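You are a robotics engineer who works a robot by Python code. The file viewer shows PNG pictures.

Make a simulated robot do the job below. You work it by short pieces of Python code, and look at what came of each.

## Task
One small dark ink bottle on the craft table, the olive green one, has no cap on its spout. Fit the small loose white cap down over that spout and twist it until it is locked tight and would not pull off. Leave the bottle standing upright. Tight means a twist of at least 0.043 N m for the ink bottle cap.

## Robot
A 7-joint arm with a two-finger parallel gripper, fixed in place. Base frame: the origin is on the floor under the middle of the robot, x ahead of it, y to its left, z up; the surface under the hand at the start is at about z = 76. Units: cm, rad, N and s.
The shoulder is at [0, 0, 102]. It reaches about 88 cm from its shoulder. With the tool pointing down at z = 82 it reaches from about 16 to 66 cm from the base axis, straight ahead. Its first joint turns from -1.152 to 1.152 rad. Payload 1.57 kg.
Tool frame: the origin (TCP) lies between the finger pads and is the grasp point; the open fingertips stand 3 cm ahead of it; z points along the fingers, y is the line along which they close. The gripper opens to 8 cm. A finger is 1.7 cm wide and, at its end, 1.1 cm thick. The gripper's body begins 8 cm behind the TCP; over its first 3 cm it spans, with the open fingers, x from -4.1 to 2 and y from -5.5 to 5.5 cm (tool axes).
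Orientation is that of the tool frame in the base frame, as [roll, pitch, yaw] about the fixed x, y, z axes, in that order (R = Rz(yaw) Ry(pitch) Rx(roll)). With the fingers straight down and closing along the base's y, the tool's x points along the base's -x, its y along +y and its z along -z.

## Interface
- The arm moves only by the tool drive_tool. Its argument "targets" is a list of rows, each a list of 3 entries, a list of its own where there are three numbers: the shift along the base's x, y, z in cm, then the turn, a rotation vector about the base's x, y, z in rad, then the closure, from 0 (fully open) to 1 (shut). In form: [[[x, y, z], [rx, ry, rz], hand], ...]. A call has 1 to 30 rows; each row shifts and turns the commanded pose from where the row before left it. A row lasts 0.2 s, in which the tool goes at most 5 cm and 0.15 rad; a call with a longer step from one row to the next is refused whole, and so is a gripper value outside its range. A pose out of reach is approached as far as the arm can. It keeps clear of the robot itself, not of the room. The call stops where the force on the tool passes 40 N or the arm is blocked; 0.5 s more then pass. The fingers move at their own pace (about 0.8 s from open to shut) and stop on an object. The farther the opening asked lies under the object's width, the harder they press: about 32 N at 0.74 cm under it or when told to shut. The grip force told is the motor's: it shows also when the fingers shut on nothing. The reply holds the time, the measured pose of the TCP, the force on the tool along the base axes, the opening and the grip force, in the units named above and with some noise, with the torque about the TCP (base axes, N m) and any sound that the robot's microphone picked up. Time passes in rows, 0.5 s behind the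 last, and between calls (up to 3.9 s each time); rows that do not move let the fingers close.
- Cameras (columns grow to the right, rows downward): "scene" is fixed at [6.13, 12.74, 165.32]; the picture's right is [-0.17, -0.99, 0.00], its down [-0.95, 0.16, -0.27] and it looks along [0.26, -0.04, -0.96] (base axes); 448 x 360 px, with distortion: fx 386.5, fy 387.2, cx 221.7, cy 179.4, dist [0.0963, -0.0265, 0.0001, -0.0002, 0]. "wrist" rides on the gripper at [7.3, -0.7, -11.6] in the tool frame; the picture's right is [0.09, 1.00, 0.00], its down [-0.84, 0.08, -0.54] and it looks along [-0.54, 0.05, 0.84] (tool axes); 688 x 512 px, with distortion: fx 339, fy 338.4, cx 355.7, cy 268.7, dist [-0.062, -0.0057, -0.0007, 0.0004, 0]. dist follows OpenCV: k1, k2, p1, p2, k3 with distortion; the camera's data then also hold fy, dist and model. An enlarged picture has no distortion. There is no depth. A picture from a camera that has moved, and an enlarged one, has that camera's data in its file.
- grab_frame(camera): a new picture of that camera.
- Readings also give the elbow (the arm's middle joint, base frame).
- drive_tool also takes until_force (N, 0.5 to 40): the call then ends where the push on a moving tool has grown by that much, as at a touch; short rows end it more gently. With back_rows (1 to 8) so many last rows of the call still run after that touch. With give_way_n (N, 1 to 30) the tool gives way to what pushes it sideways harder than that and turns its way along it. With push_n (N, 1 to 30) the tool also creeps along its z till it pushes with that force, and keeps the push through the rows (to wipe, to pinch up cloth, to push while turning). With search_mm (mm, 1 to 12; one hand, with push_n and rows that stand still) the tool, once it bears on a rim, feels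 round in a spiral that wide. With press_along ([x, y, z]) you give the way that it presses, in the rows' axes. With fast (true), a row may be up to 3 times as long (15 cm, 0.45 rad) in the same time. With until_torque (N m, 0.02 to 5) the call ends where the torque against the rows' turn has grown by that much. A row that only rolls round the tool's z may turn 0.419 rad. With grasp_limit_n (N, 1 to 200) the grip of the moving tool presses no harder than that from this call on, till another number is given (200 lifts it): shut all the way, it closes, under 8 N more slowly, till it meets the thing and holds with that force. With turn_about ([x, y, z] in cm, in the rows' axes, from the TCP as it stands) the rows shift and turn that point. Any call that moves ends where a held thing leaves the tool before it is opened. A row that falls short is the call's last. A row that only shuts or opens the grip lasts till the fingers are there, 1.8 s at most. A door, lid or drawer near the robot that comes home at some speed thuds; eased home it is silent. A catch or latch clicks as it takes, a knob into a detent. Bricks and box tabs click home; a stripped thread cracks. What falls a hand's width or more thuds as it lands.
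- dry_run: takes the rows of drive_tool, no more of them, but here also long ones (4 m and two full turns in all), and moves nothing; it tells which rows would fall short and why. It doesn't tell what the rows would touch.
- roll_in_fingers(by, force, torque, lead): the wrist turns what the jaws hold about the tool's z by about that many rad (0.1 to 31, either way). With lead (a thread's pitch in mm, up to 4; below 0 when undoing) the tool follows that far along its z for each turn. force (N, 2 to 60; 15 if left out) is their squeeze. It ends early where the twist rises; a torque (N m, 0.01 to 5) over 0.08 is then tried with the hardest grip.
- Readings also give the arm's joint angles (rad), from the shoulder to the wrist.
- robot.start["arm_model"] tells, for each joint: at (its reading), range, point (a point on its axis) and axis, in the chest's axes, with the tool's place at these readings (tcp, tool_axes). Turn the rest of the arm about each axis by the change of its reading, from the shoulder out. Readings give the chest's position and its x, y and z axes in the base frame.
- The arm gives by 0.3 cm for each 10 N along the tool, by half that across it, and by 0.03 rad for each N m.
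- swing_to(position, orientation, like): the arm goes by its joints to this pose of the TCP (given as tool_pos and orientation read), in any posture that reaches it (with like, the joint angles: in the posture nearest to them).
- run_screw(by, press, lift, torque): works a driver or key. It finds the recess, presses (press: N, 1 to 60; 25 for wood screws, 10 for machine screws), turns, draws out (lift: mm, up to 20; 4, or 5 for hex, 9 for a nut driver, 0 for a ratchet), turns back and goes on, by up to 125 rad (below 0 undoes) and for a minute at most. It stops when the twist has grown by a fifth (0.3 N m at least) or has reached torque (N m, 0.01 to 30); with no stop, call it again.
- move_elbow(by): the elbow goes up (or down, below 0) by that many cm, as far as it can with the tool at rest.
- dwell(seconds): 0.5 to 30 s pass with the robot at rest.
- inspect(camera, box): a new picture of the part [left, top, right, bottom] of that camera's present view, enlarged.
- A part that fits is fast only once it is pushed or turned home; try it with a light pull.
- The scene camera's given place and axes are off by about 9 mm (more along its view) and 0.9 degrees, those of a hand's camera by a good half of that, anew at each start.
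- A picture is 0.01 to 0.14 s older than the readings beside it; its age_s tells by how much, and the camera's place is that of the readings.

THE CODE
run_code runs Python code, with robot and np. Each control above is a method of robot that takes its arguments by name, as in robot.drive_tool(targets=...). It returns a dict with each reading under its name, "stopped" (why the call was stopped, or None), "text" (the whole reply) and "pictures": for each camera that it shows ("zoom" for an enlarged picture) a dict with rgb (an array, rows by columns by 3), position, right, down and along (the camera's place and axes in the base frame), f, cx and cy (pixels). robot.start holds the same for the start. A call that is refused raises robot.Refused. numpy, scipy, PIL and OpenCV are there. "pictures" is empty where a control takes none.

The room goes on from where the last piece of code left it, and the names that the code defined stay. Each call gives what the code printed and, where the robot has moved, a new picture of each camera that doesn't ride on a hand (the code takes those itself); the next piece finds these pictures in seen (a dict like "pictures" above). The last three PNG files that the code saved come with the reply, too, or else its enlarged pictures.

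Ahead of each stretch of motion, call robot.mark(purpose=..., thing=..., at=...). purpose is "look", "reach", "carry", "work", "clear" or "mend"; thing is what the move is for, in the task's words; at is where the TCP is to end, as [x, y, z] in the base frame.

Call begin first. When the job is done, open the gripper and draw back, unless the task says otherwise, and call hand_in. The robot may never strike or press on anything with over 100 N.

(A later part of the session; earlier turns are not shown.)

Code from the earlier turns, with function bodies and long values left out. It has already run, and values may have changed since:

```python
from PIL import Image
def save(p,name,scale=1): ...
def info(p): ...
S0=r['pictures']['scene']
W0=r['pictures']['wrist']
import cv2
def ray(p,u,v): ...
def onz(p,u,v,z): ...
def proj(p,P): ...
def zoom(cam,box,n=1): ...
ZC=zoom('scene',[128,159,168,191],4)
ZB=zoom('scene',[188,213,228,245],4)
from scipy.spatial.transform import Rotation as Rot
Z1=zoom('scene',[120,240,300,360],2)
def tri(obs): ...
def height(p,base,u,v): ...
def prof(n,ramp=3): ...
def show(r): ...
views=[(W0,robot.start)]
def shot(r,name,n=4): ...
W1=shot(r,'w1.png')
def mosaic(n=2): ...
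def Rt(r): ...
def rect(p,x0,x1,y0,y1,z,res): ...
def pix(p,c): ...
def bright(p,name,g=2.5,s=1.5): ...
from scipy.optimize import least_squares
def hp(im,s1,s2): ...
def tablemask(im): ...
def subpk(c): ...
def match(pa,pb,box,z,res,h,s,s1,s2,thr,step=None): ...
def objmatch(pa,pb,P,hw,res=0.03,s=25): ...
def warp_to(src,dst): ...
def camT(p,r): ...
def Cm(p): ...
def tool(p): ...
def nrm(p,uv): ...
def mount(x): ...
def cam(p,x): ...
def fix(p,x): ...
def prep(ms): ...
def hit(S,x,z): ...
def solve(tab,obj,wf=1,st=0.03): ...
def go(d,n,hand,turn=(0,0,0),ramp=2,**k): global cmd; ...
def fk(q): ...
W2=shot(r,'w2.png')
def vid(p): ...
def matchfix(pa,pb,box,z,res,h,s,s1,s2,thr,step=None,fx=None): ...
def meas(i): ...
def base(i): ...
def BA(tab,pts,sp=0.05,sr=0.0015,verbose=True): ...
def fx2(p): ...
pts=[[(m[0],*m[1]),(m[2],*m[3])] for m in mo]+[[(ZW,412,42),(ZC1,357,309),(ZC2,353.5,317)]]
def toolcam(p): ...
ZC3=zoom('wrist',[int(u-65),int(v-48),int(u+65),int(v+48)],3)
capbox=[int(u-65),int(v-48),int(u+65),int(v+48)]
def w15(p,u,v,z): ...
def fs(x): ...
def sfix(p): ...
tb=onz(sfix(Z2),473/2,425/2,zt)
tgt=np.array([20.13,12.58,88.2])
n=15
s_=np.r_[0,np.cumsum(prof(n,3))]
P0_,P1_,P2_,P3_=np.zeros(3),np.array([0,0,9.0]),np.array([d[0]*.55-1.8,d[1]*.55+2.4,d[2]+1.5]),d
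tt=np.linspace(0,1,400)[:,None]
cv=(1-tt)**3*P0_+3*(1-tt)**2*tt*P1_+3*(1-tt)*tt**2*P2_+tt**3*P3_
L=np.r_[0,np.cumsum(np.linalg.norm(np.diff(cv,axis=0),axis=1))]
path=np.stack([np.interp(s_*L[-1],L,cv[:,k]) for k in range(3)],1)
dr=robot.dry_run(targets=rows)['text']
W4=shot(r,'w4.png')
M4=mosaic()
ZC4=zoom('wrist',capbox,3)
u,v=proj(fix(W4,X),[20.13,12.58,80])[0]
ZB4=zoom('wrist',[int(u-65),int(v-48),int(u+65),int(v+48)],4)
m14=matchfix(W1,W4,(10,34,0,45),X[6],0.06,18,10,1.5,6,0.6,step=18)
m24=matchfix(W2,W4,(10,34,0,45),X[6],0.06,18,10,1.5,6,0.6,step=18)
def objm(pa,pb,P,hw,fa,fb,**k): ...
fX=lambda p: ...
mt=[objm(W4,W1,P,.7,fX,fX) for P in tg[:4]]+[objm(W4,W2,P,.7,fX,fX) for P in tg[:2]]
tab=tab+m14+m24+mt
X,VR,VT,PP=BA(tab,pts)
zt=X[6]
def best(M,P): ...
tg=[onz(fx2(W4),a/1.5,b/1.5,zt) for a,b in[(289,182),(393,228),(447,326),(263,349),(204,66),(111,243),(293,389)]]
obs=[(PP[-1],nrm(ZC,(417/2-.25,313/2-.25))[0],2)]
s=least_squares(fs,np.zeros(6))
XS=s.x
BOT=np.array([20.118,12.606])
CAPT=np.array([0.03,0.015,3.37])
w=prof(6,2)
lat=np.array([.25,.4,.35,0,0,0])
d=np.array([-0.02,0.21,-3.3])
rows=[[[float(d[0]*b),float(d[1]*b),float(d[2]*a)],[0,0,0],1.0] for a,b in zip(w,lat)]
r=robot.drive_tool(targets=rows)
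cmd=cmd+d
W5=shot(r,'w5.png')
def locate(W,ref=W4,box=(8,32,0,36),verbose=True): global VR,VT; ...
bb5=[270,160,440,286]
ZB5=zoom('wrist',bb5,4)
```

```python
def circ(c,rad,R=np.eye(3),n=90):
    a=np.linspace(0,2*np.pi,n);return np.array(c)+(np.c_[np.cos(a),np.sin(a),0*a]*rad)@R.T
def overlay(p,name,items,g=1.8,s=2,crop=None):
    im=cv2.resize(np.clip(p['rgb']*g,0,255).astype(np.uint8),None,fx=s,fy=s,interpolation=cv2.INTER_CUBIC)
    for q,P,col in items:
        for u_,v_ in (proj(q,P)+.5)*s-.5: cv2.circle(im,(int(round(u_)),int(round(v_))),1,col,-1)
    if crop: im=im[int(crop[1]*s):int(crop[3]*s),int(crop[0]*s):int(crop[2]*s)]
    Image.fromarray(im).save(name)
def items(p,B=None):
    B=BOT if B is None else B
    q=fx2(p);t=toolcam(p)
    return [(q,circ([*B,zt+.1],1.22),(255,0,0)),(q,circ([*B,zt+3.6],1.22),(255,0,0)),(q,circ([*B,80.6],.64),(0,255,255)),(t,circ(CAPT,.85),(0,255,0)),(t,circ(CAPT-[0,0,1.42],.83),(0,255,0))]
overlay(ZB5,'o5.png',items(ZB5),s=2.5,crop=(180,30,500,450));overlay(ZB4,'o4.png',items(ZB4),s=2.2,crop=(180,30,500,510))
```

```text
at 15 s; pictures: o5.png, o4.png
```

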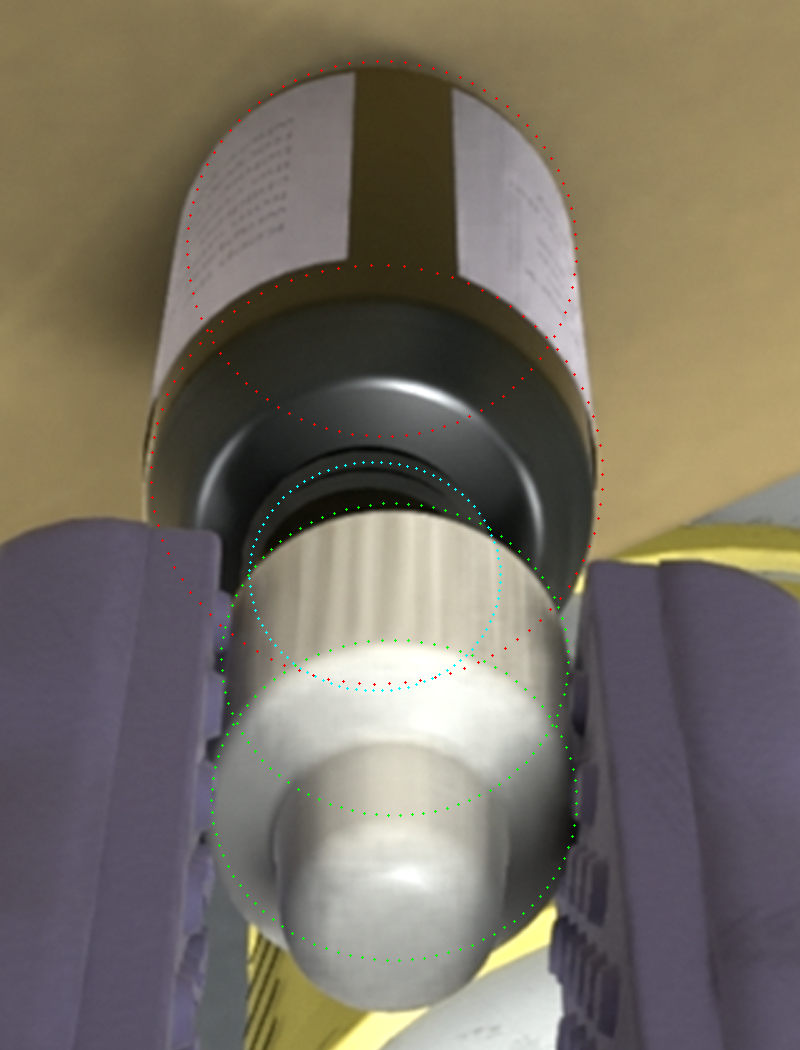

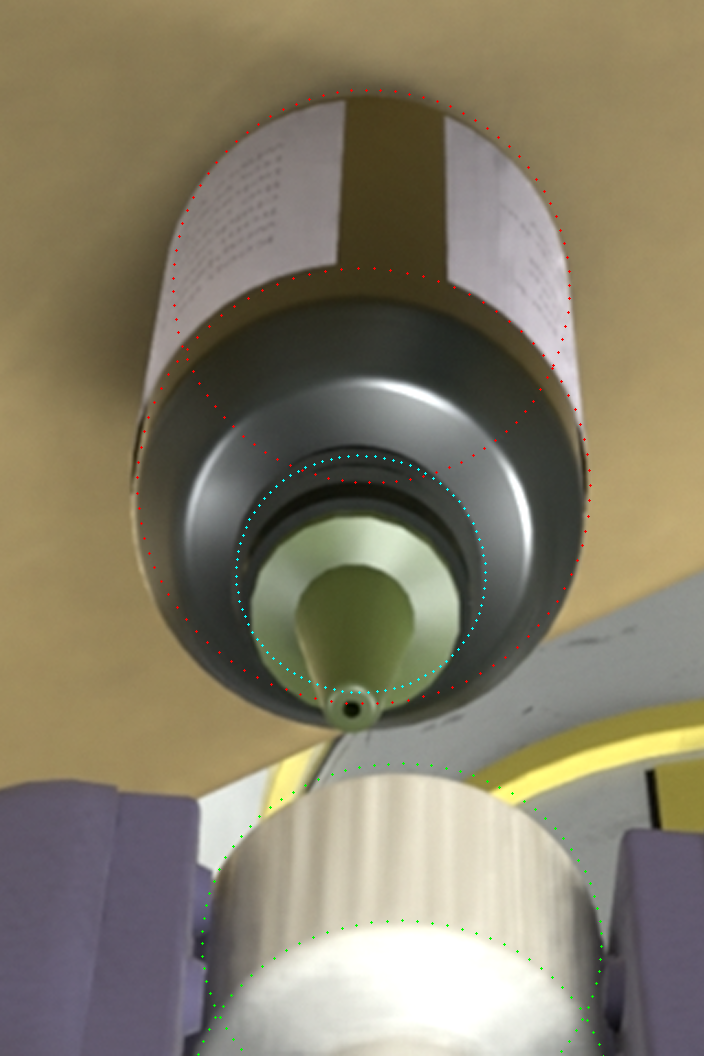

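```python
BOT=np.array([20.11,12.63])
rows=[[[-0.01,0.09,-0.04],[0,0,0],1.0],[[0,0.05,-0.08],[0,0,0],1.0]]+[[[0,0,-0.11],[0,0,0],1.0]]*13
r=robot.drive_tool(targets=rows,until_force=3);show(r);print(r['text'])
W6=shot(r,'w6.png');locate(W6)
ZB6=zoom('wrist',bb5,4);bright(ZB6,'zb6.png',1.6,1.5)
overlay(ZB6,'o6.png',items(ZB6),s=2.5,crop=(180,30,500,450))
```

```text
{'stopped': "stopped in row 12: the force on the tool changed by as much as was asked; the commanded pose now lies on the row's line, as far along as the tool got", 'clock': 17.4, 'tool_pos': [20.16, 12.6, 83.98], 'orientation': [-3.139, 0.002, 0.255], 'wrist_force': [-0.6, -0.9, 1.1], 'wrist_torque': [0.01, 0.02, -0.04], 'finger_gap': 1.58, 'gripper_force': 32.6, 'joint angles': [-0.562, -0.021, 0.684, 2.208, 0.007, 0.271, -2.841], 'elbow': [10.93, 7.06, 133.22], "joints allow a turn about the tool's z of": [5.76, -0.175], 'stopped in row 12': "the force on the tool changed by as much as was asked; the commanded pose now lies on the row's line, as far along as the tool got"}
clock: 17.4
tool_pos: [20.16, 12.6, 83.98]
orientation: [-3.139, 0.002, 0.255]
wrist_force: [-0.6, -0.9, 1.1]
wrist_torque: [0.01, 0.02, -0.04]
finger_gap: 1.58
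gripper_force: 32.6
joint angles: [-0.562, -0.021, 0.684, 2.208, 0.007, 0.271, -2.841]
elbow: [10.93, 7.06, 133.22]
joints allow a turn about the tool's z of: [5.76, -0.175]
chest position: [-0.02, -0.09, 102.08]
chest axes: [[1.0, 0.0, 0.0], [0.0, 1.0, 0.0], [0.0, 0.0, 1.0]]
stopped in row 12: the force on the tool changed by as much as was asked; the commanded pose now lies on the row's line, as far along as the tool got
n 24 rms 0.57 pose [20.094 12.688 83.932] [-3.1397  0.0013  0.2555] cap rim [20.121 12.686 80.562] bottle [20.11 12.63]
at 17 s; pictures: scene, w6.png, zb6.png, o6.png
```

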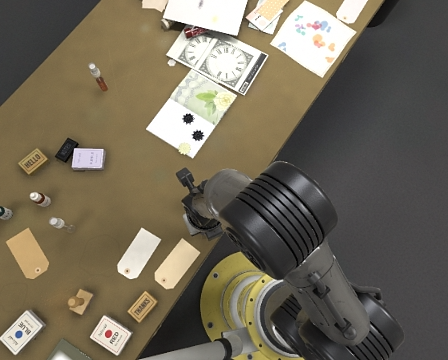

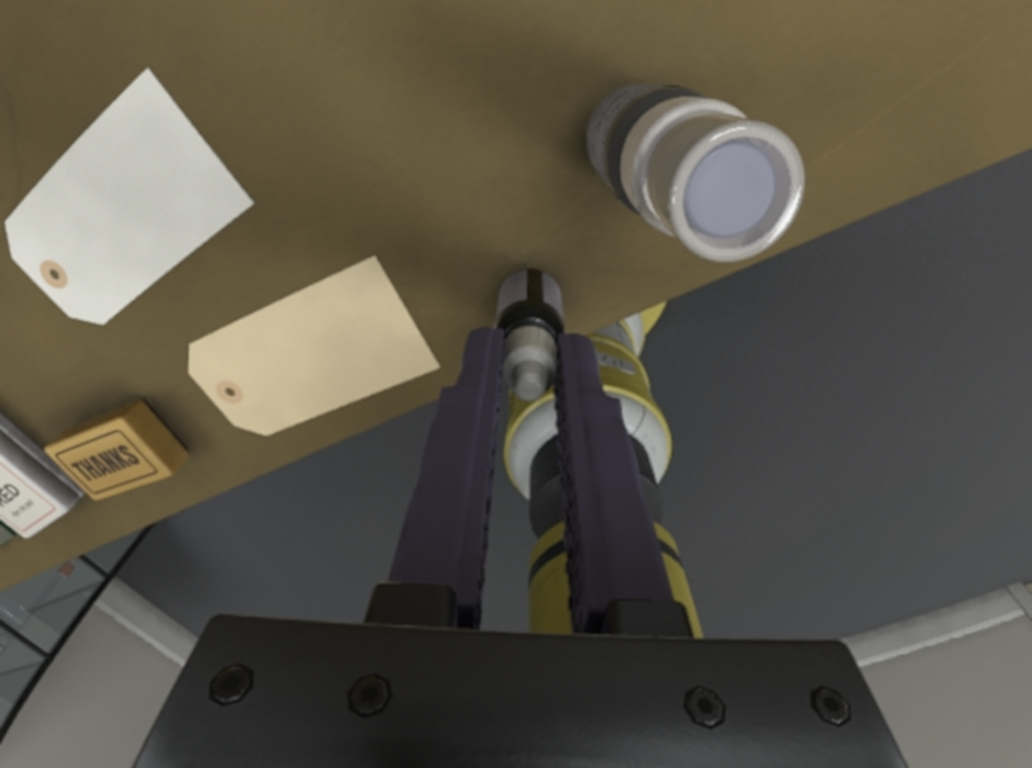

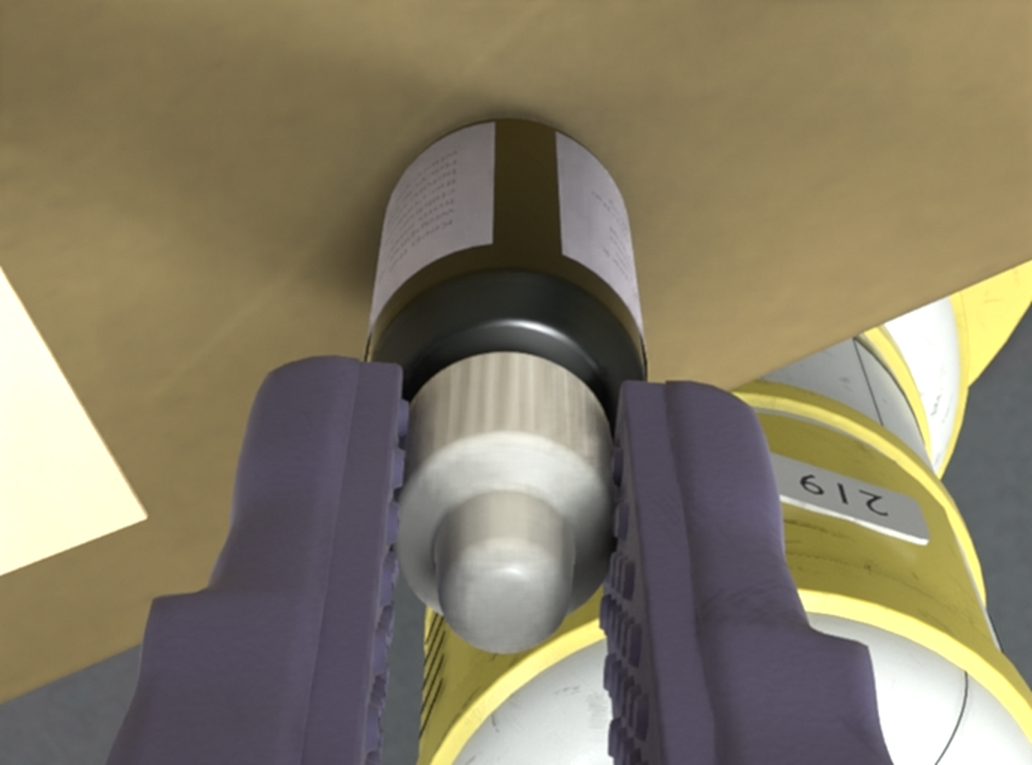

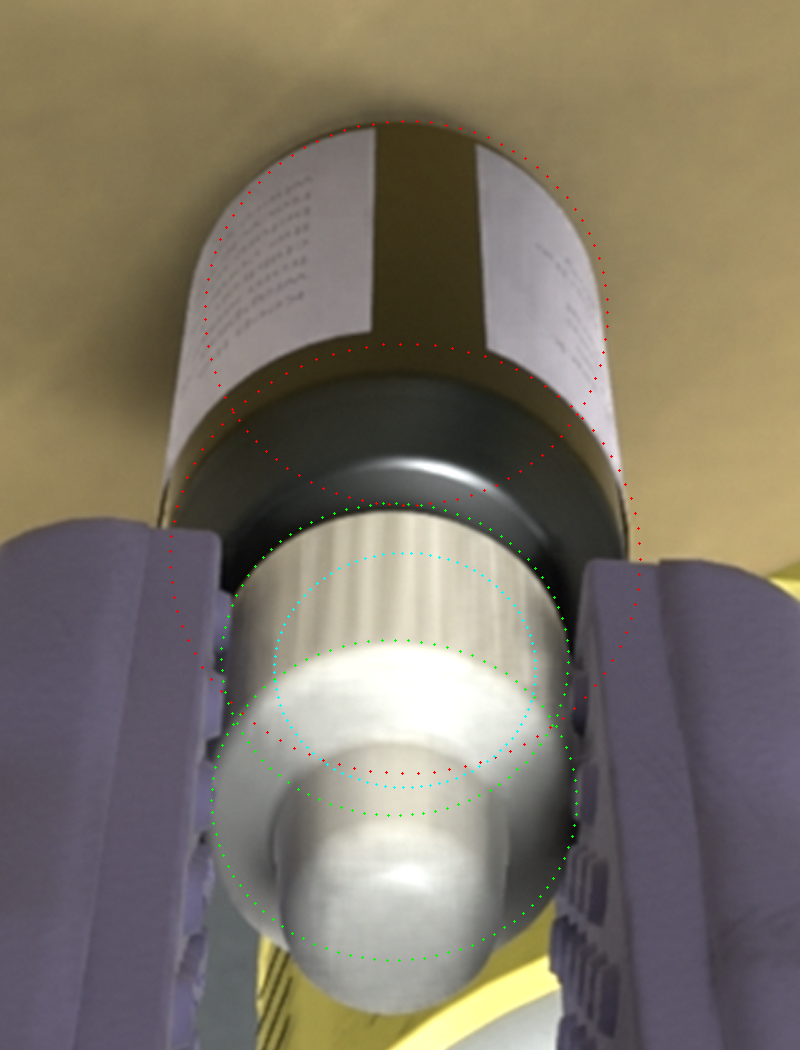

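```python
st=np.r_[0.03,0.08,0.15,np.full(15,0.24),0.2,0.2,np.full(8,0.15),0.12,0.07];print(len(st),st.sum())
rows=[[[0,0,0],[0,0,-float(a)],1.0] for a in st]
dr=robot.dry_run(targets=rows)['text'];print(dr)
assert 'every row' in dr
robot.mark(purpose='work',thing='small loose white cap',at=[20.11,12.65,83.7])
r=robot.drive_tool(targets=rows,push_n=8,until_torque=0.065);print(r['text'])
W7=shot(r,'w7.png')
ZB7=zoom('wrist',bb5,4);bright(ZB7,'zb7.png',1.6,1.5)
try:
    locate(W7);overlay(ZB7,'o7.png',items(ZB7),s=2.5,crop=(180,30,500,450))
except Exception as e: print(e)
```

```text
30 5.650000000000001
every row is in reach
clock: 23.8
tool_pos: [20.04, 12.67, 83.75]
orientation: [-3.135, 0.0, 0.895]
wrist_force: [-1.0, 1.0, 8.8]
wrist_torque: [0.07, 0.1, 0.0]
finger_gap: 1.58
gripper_force: 32.5
joint angles: [-0.56, -0.026, 0.703, 2.194, 0.019, 0.271, 2.789]
elbow: [11.08, 7.24, 132.93]
joints allow a turn about the tool's z of: [0.175, -5.76]
chest position: [-0.03, -0.09, 102.08]
chest axes: [[1.0, 0.0, 0.0001], [0.0, 1.0, 0.0], [-0.0001, 0.0, 1.0]]
n 12 rms 0.85 pose [20.108 12.797 83.658] [-3.1362 -0.0012  0.8987] cap rim [20.127 12.825 80.288] bottle [20.11 12.63]
at 24 s; pictures: scene, w7.png, zb7.png, o7.png
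```

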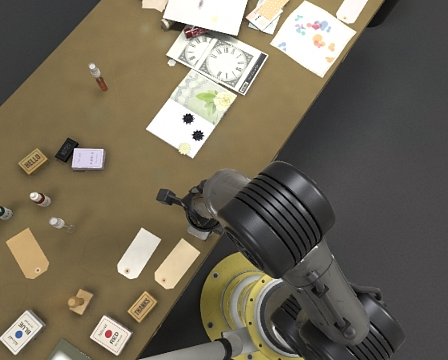

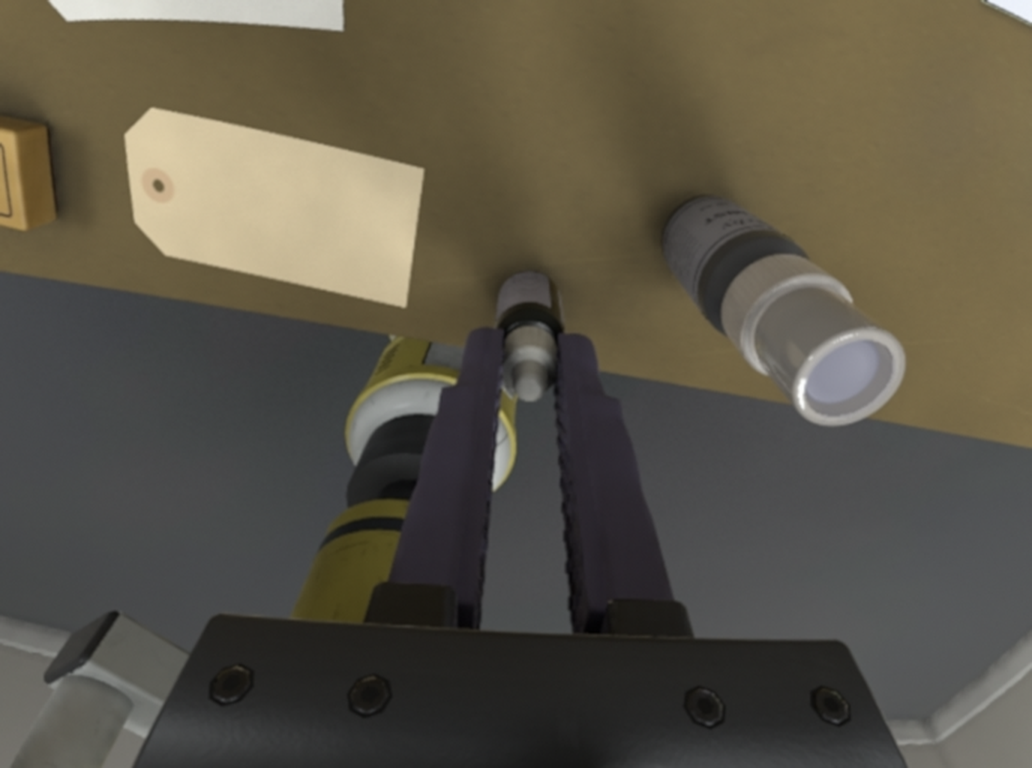

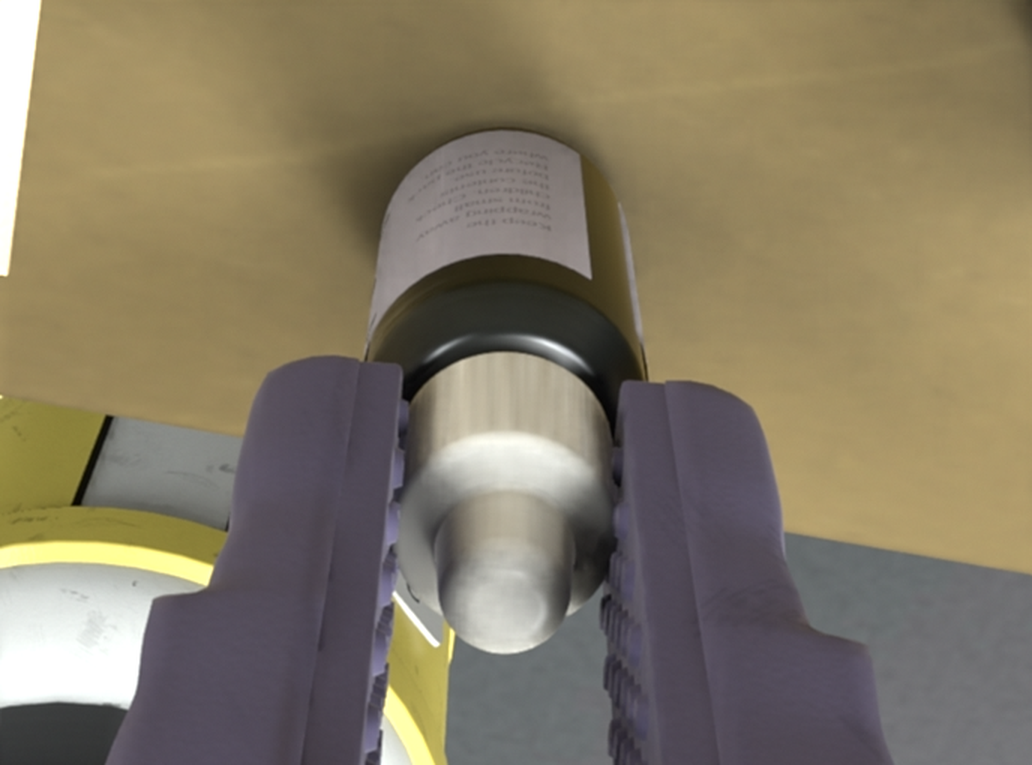

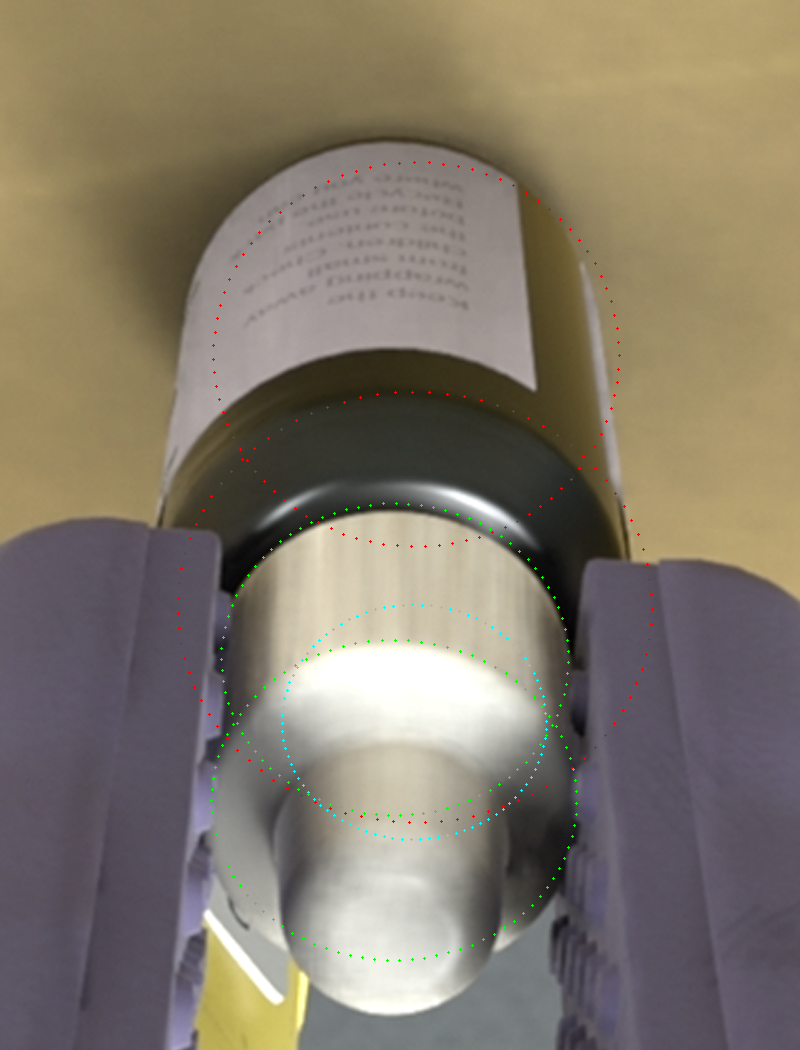

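```python
def oncyl(q,u,v,c,rad):
    o,d=ray(q,u,v);e=o[:2]-np.array(c[:2]);a=d[:2]@d[:2];b=e@d[:2];t=(-b-np.sqrt(b*b-a*(e@e-rad*rad)))/a
    P=o+t*d;return np.degrees(np.arctan2(P[1]-c[1],P[0]-c[0])),P[2]
for p,(a,b),i in((ZB6,(372,331),6),(ZB7,(537,390),7)):
    an,z=oncyl(toolcam(p),a/2.5+180-.3,b/2.5+30-.3,CAPT,1.22);yaw=np.degrees(Rot.from_matrix(VR[i]).as_euler('xyz')[2]);print(an,z,'world angle',yaw-an,'label top above table',VT[i][2]-z-zt)
print(oncyl(fx2(ZB4),337/2.2+180-.3,264/2.2+30-.3,BOT,1.22),'neck base',oncyl(fx2(ZB4),360/2.2+180,447/2.2+30,BOT,.62))
ZO=zoom('scene',[25,186,55,210],6);q=sfix(ZO);ob=np.array([34.02,49.11])
overlay(ZO,'oo.png',[(q,circ([*ob,zt+.1],1.22,n=50),(255,0,0)),(q,circ([*ob,zt+3.4],1.22,n=50),(255,255,0)),(q,circ([*ob,80.29],.83,n=40),(0,255,0)),(q,circ([*ob,80.29+1.42],.83,n=40),(0,255,0))],g=1.2,s=2.5)
T=[robot.dwell(seconds=0.5) for i in range(1)];print(T[0]['text'])
```

```text
-9.831223103799223 4.651489783097562 world angle 24.467545288625942 label top above table 3.489540075447451
31.265025426421353 4.4302166159625 world angle 20.227932632528237 label top above table 3.436462123956943
(np.float64(24.169267516775484), np.float64(79.3050293346642)) neck base (np.float64(16.5600169241709), np.float64(80.4293033285349))
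clock: 24.3
tool_pos: [20.04, 12.66, 83.75]
orientation: [-3.137, -0.001, 0.894]
wrist_force: [-1.2, 0.5, 8.9]
mean force: [-1.35, 0.8, 8.74]
wrist_torque: [0.05, 0.06, -0.02]
finger_gap: 1.58
gripper_force: 32.3
joint angles: [-0.56, -0.026, 0.703, 2.194, 0.019, 0.269, 2.789]
elbow: [11.08, 7.24, 132.93]
chest position: [-0.03, -0.09, 102.08]
chest axes: [[1.0, 0.0, 0.0001], [0.0, 1.0, 0.0], [-0.0001, 0.0, 1.0]]
at 24 s; pictures: scene, oo.png
```

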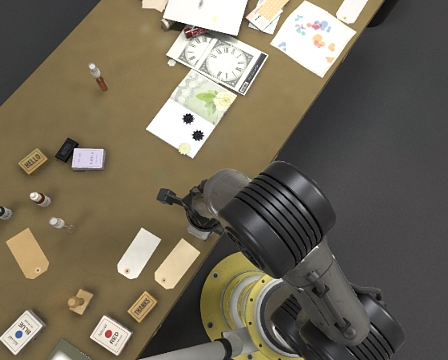

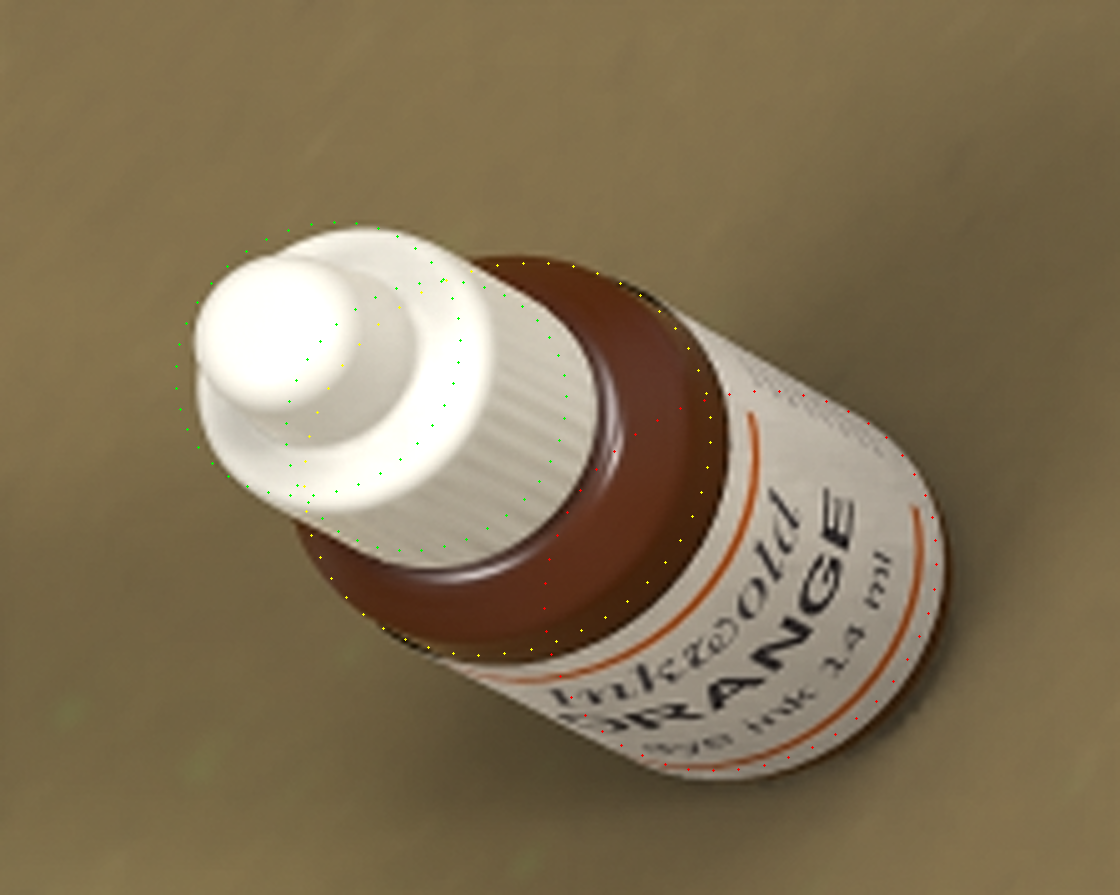

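```python
st=np.r_[0.15,0.3,np.full(11,0.41),0.3,0.12];print(st.sum())
rows=[[[0,0,0.2],[0,0,0],1.0],[[0,0,0],[0,0,0],0.62]]+[[[0,0,0],[0,0,float(a)],0.62] for a in st]
dr=robot.dry_run(targets=rows)['text'];print(dr)
assert 'every row' in dr
robot.mark(purpose='work',thing='small loose white cap',at=[20.1,12.72,83.7])
r=robot.drive_tool(targets=rows);print(r['text'])
W8=shot(r,'w8.png')
ZB8=zoom('wrist',bb5,4);bright(ZB8,'zb8.png',1.6,1.5)
locate(W8);overlay(ZB8,'o8.png',items(ZB8),s=2.5,crop=(180,30,500,450))
```

```text
5.380000000000001
every row is in reach
clock: 28.2
tool_pos: [20.12, 12.78, 83.64]
orientation: [3.139, 0.002, -0.009]
wrist_force: [0.1, -0.1, -0.9]
wrist_torque: [0.01, 0.02, 0.02]
finger_gap: 3.07
gripper_force: 0.0
joint angles: [-0.567, -0.042, 0.73, 2.176, -0.003, 0.279, -2.562]
elbow: [11.04, 7.24, 133.09]
joints allow a turn about the tool's z of: [5.585, -0.349]
chest position: [-0.02, -0.09, 102.08]
chest axes: [[1.0, 0.0, 0.0], [0.0, 1.0, 0.0], [0.0, 0.0, 1.0]]
n 28 rms 0.53 pose [20.147 12.78  83.62 ] [ 3.1398  0.002  -0.0099] cap rim [20.17  12.759 80.25 ] bottle [20.11 12.63]
at 28 s; pictures: scene, w8.png, zb8.png, o8.png
```

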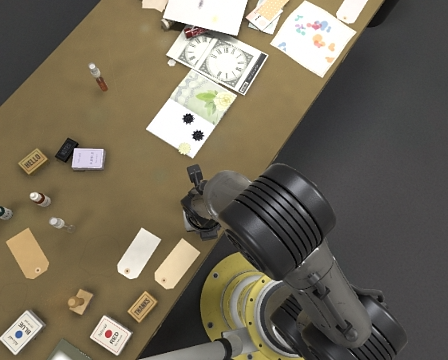

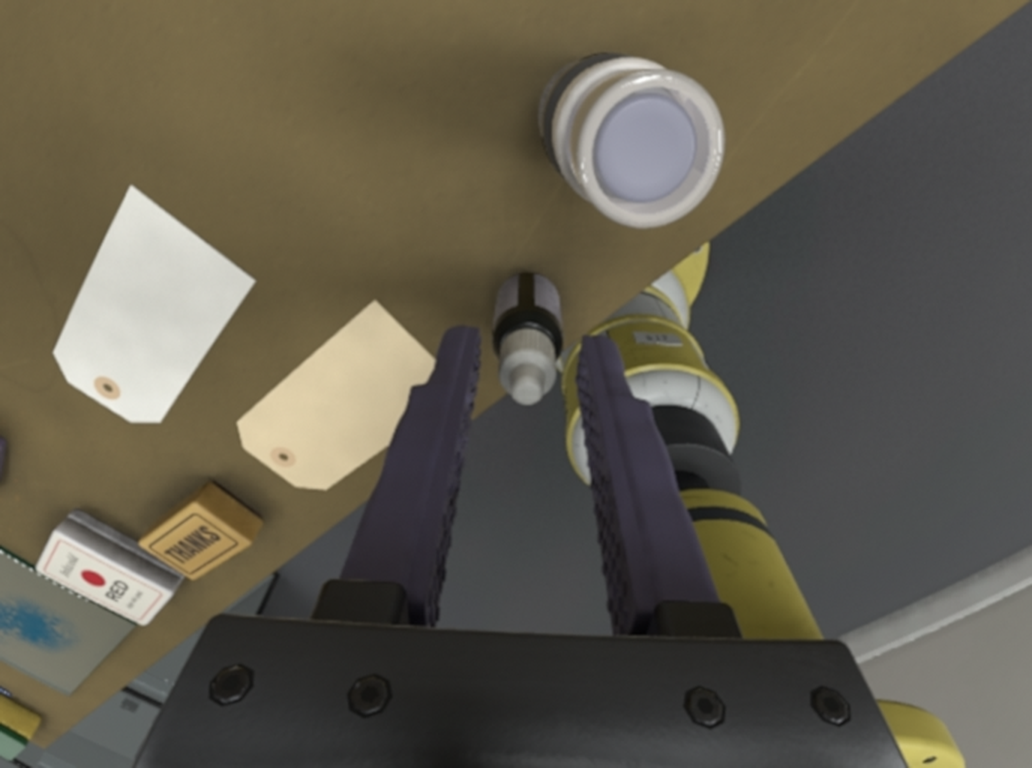

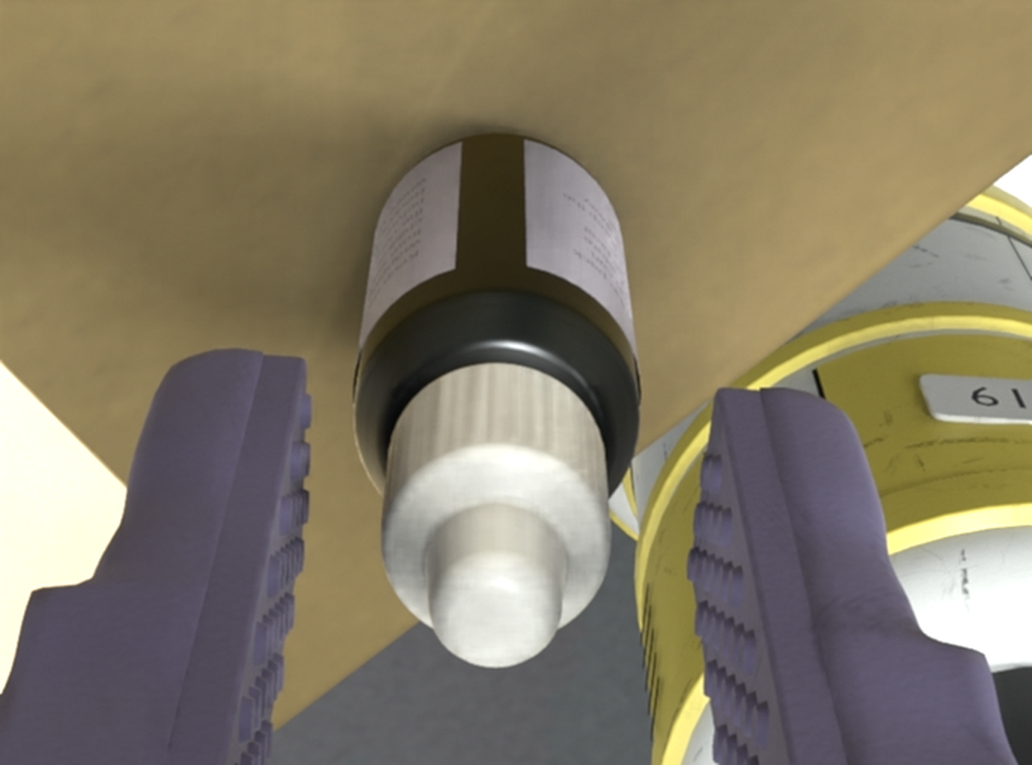

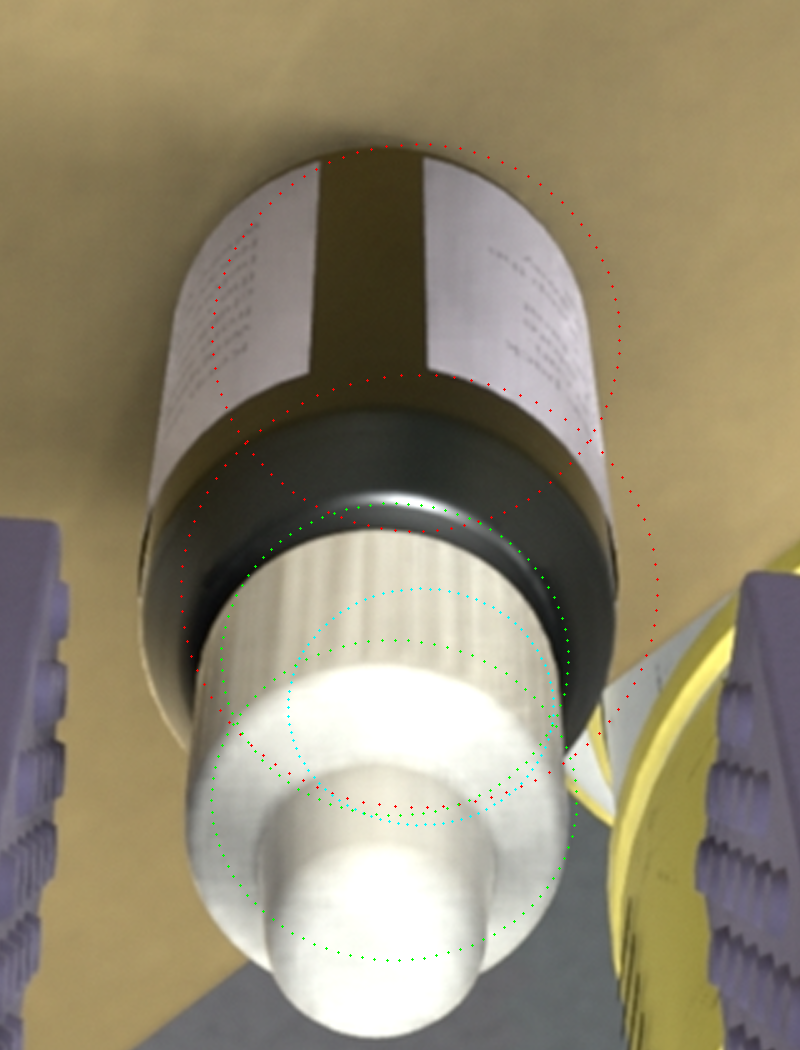

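```python
BOT=np.array([20.11,12.85])
r=robot.drive_tool(targets=[[[-0.04,0.07,0],[0,0,0],0.7],[[0,0,0],[0,0,0],1.0]]);show(r)
ZB9a=zoom('wrist',bb5,4);bright(ZB9a,'zb9a.png',1.6,1.5);r9a=r
assert 1.4<r['finger_gap']<1.8 and r['stopped'] is None
st=np.r_[0,0,0.04,0.08,np.full(25,0.12),0.06];print(len(st),st.sum())
rows=[[[0,0,0],[0,0,-float(a)],1.0] for a in st]
r=robot.drive_tool(targets=rows,push_n=13,until_torque=0.065);print(r['text'])
W9=shot(r,'w9.png')
ZB9=zoom('wrist',bb5,4);bright(ZB9,'zb9.png',1.6,1.5)
```

```text
{'stopped': None, 'clock': 29.2, 'tool_pos': [20.05, 12.86, 83.69], 'orientation': [3.139, 0.002, -0.009], 'wrist_force': [0.2, 0.2, 2.7], 'wrist_torque': [0.03, -0.01, -0.03], 'finger_gap': 1.61, 'gripper_force': 32.5, 'joint angles': [-0.571, -0.044, 0.731, 2.178, -0.005, 0.278, -2.557], 'elbow': [11.04, 7.24, 133.09], "joints allow a turn about the tool's z of": [5.585, -0.349]}
30 3.1800000000000006
clock: 35.6
tool_pos: [20.23, 12.81, 83.6]
orientation: [3.138, 0.005, 3.094]
wrist_force: [1.3, -1.7, 13.2]
wrist_torque: [-0.09, -0.03, 0.0]
finger_gap: 1.61
gripper_force: 32.2
joint angles: [-0.567, -0.04, 0.735, 2.175, -0.002, 0.265, 0.616]
elbow: [11.22, 6.94, 132.65]
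joints allow a turn about the tool's z of: [2.269, -3.491]
chest position: [-0.02, -0.1, 102.08]
chest axes: [[1.0, 0.0, 0.0], [0.0, 1.0, 0.0001], [0.0, -0.0001, 1.0]]
at 36 s; pictures: scene, zb9a.png, w9.png, zb9.png
```

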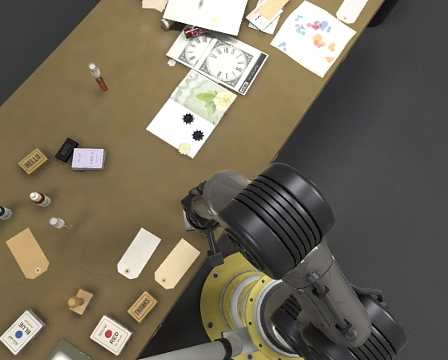

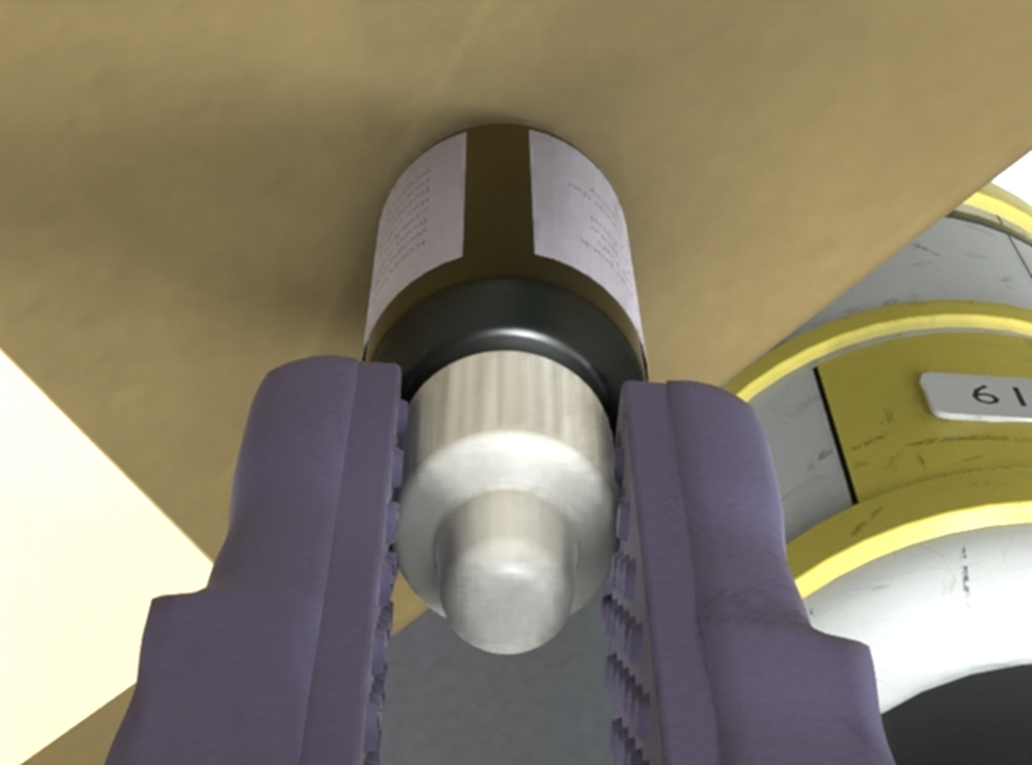

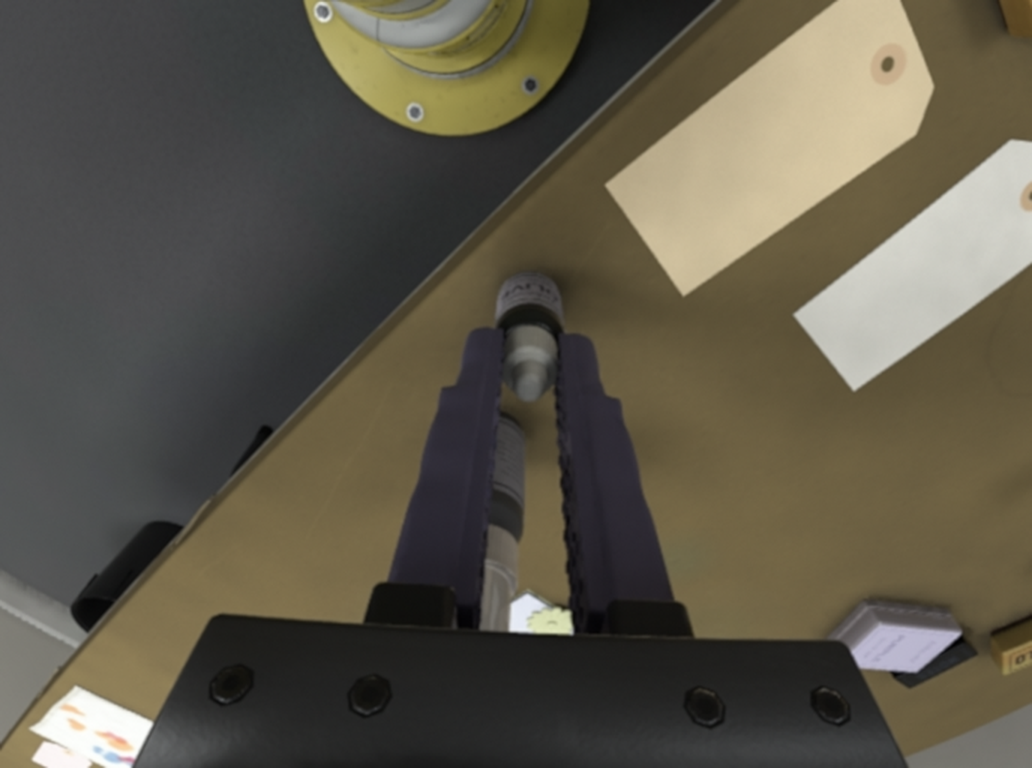

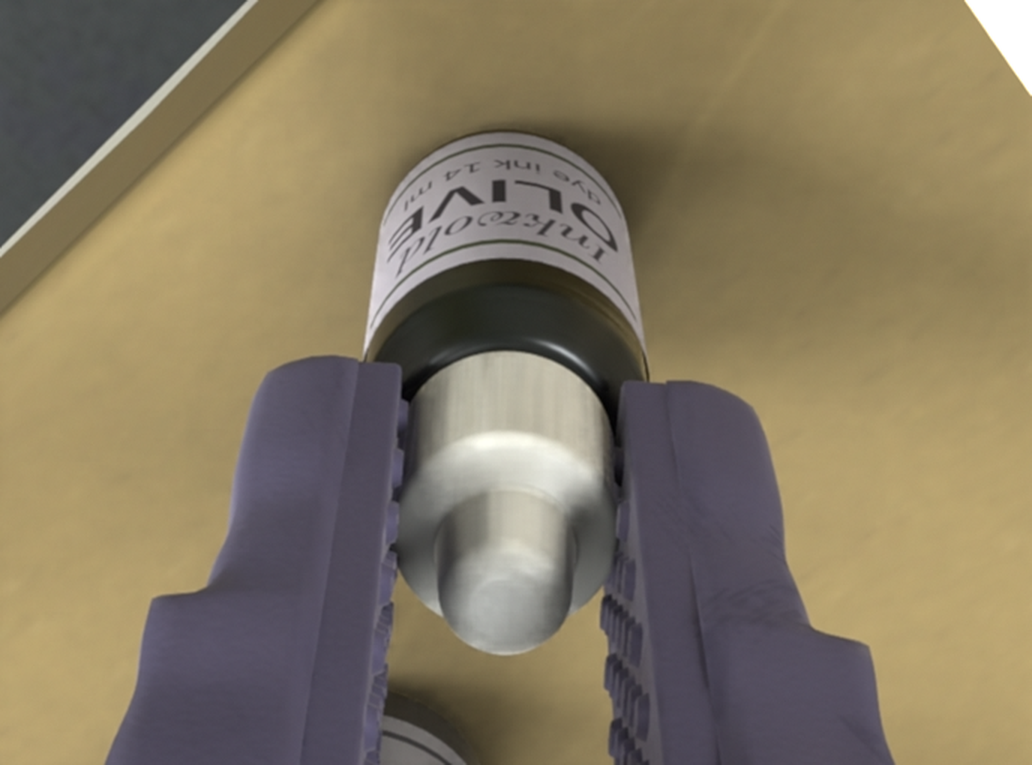

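```python
st=np.r_[0.04,0.08,np.full(17,0.12),0.07,0.03];print(len(st),st.sum())
rows=[[[0,0,0],[0,0,-float(a)],1.0] for a in st]
r=robot.drive_tool(targets=rows,push_n=13,until_torque=0.065);print(r['text'])
W10=shot(r,'w10.png')
ZB10=zoom('wrist',bb5,4);bright(ZB10,'zb10.png',1.6,1.5)
```

```text
21 2.26
clock: 39.7
tool_pos: [20.06, 12.87, 83.48]
orientation: [3.14, -0.002, 1.942]
wrist_force: [-0.4, -0.4, 2.8]
wrist_torque: [-0.01, 0.01, 0.02]
finger_gap: 1.61
gripper_force: 32.3
joint angles: [-0.569, -0.038, 0.733, 2.176, 0.003, 0.267, 1.765]
elbow: [11.07, 7.06, 132.76]
joints allow a turn about the tool's z of: [1.222, -4.712]
chest position: [-0.02, -0.09, 102.08]
chest axes: [[1.0, 0.0, 0.0], [0.0, 1.0, 0.0], [0.0, 0.0, 1.0]]
stopped in row 12: the torque grew by the amount asked; the commanded pose is now the measured one
at 40 s; pictures: scene, w10.png, zb10.png
```

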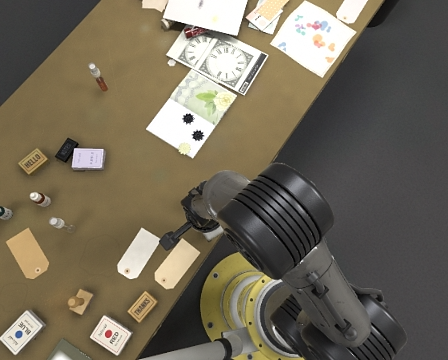

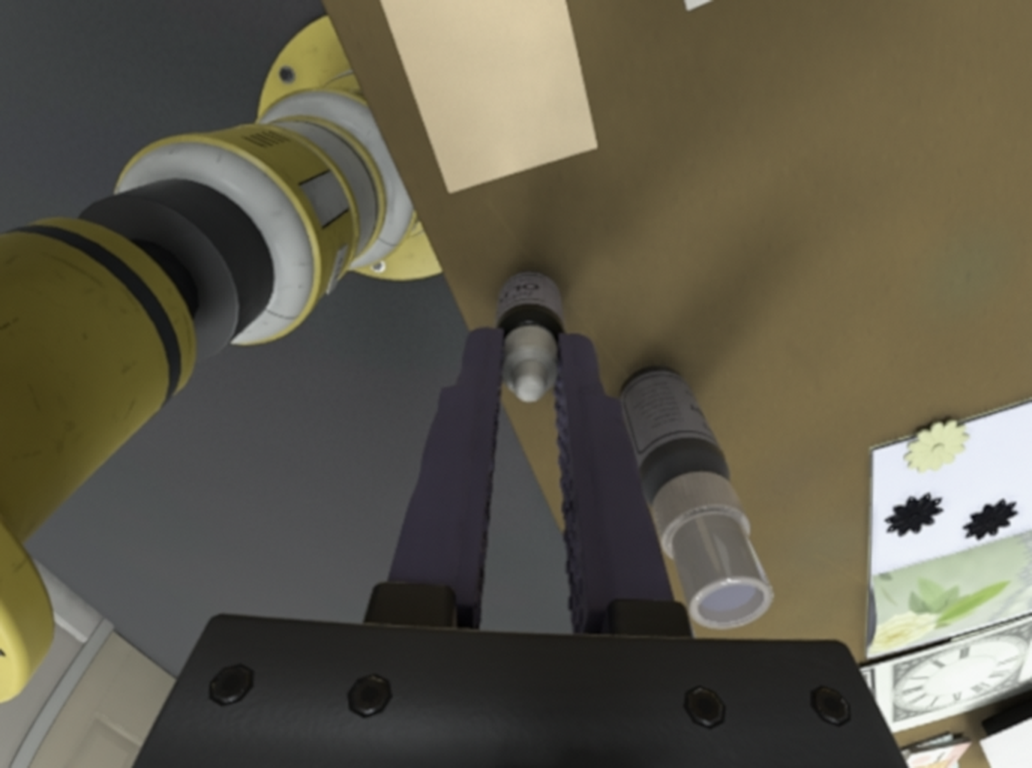

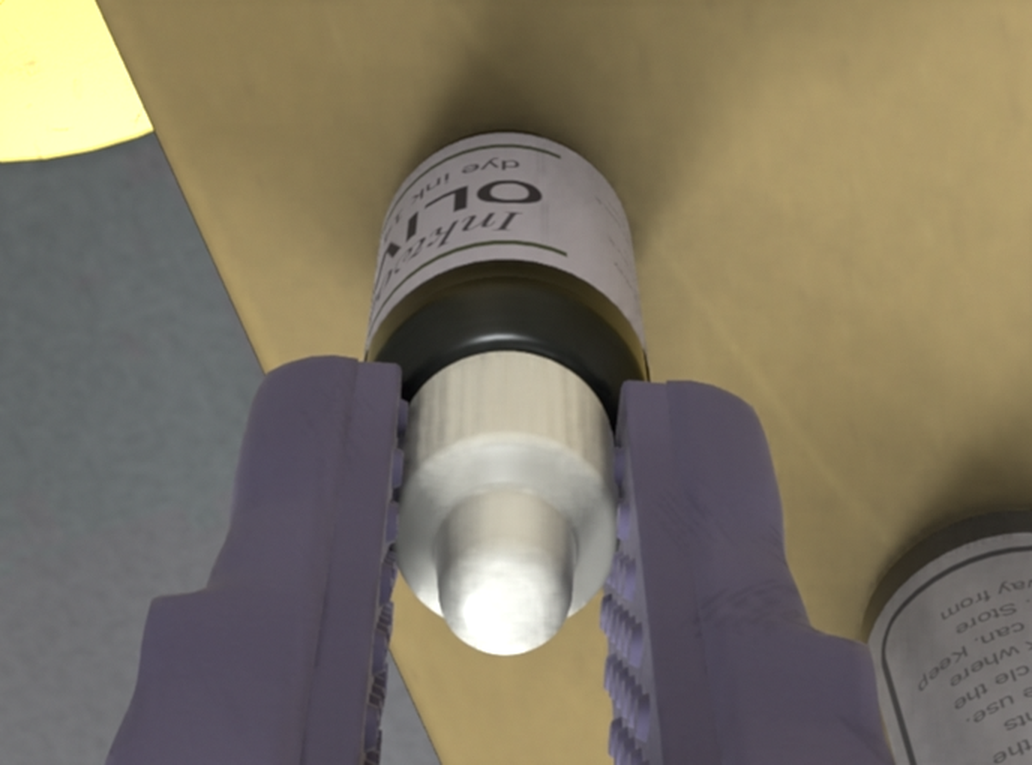

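```python
def unwrap(p,c=CAPT):
    an=np.radians(np.arange(-65,65,0.25));zs=np.arange(4.2,7.6,0.02);A_,Z_=np.meshgrid(an,zs)
    P=np.c_[c[0]+1.22*np.cos(A_.ravel()),c[1]+1.22*np.sin(A_.ravel()),Z_.ravel()]
    uv=proj(toolcam(p),P).reshape(A_.shape+(2,)).astype(np.float32)
    return cv2.remap(p['rgb'].astype(np.float32),uv[...,0],uv[...,1],cv2.INTER_CUBIC)
def relturn(pa,pb,i0=300,i1=480):
    a=hp(unwrap(pa),1,8);b=hp(unwrap(pb),1,8)
    pk=subpk(cv2.matchTemplate(b,a[20:-20,i0:i1],cv2.TM_CCOEFF_NORMED));return round((i0-pk[0])*.25,2),round((20-pk[1])*.02,3),round(pk[2],2)
print('cap on bottle deg, sink cm',relturn(ZB9,ZB10),'hand deg',np.degrees(3.094-1.942))
st=np.r_[0,0,0,0,0.03,np.full(5,0.05),0.03,0.01];print(st.sum())
rows=[[[0,0,0],[0,0,-float(a)],1.0] for a in st]
r=robot.drive_tool(targets=rows,push_n=19,until_torque=0.16);print(r['text'])
W11=shot(r,'w11.png')
ZB11=zoom('wrist',bb5,4);bright(ZB11,'zb11.png',1.6,1.5)
print('cap on bottle deg, sink cm',relturn(ZB10,ZB11,180,400),'hand deg',np.degrees(1.942-r['orientation'][2]))
```

```text
cap on bottle deg, sink cm (np.float32(40.38), np.float32(-0.025), 0.88) hand deg 66.00473799907083
0.31999999999999995
clock: 43.5
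tool_pos: [20.29, 13.08, 83.45]
orientation: [3.137, 0.0, 1.631]
wrist_force: [-2.1, -0.9, 20.6]
wrist_torque: [-0.02, 0.06, 0.09]
finger_gap: 1.61
gripper_force: 32.4
joint angles: [-0.574, -0.031, 0.73, 2.173, -0.01, 0.265, 2.096]
elbow: [11.38, 7.44, 132.89]
joints allow a turn about the tool's z of: [0.873, -5.061]
chest position: [-0.03, -0.1, 102.08]
chest axes: [[1.0, 0.0, 0.0001], [0.0, 1.0, 0.0001], [-0.0001, -0.0001, 1.0]]
cap on bottle deg, sink cm (np.float32(2.61), np.float32(0.017), 0.97) hand deg 17.818987428568597
at 43 s; pictures: scene, w11.png, zb11.png
```

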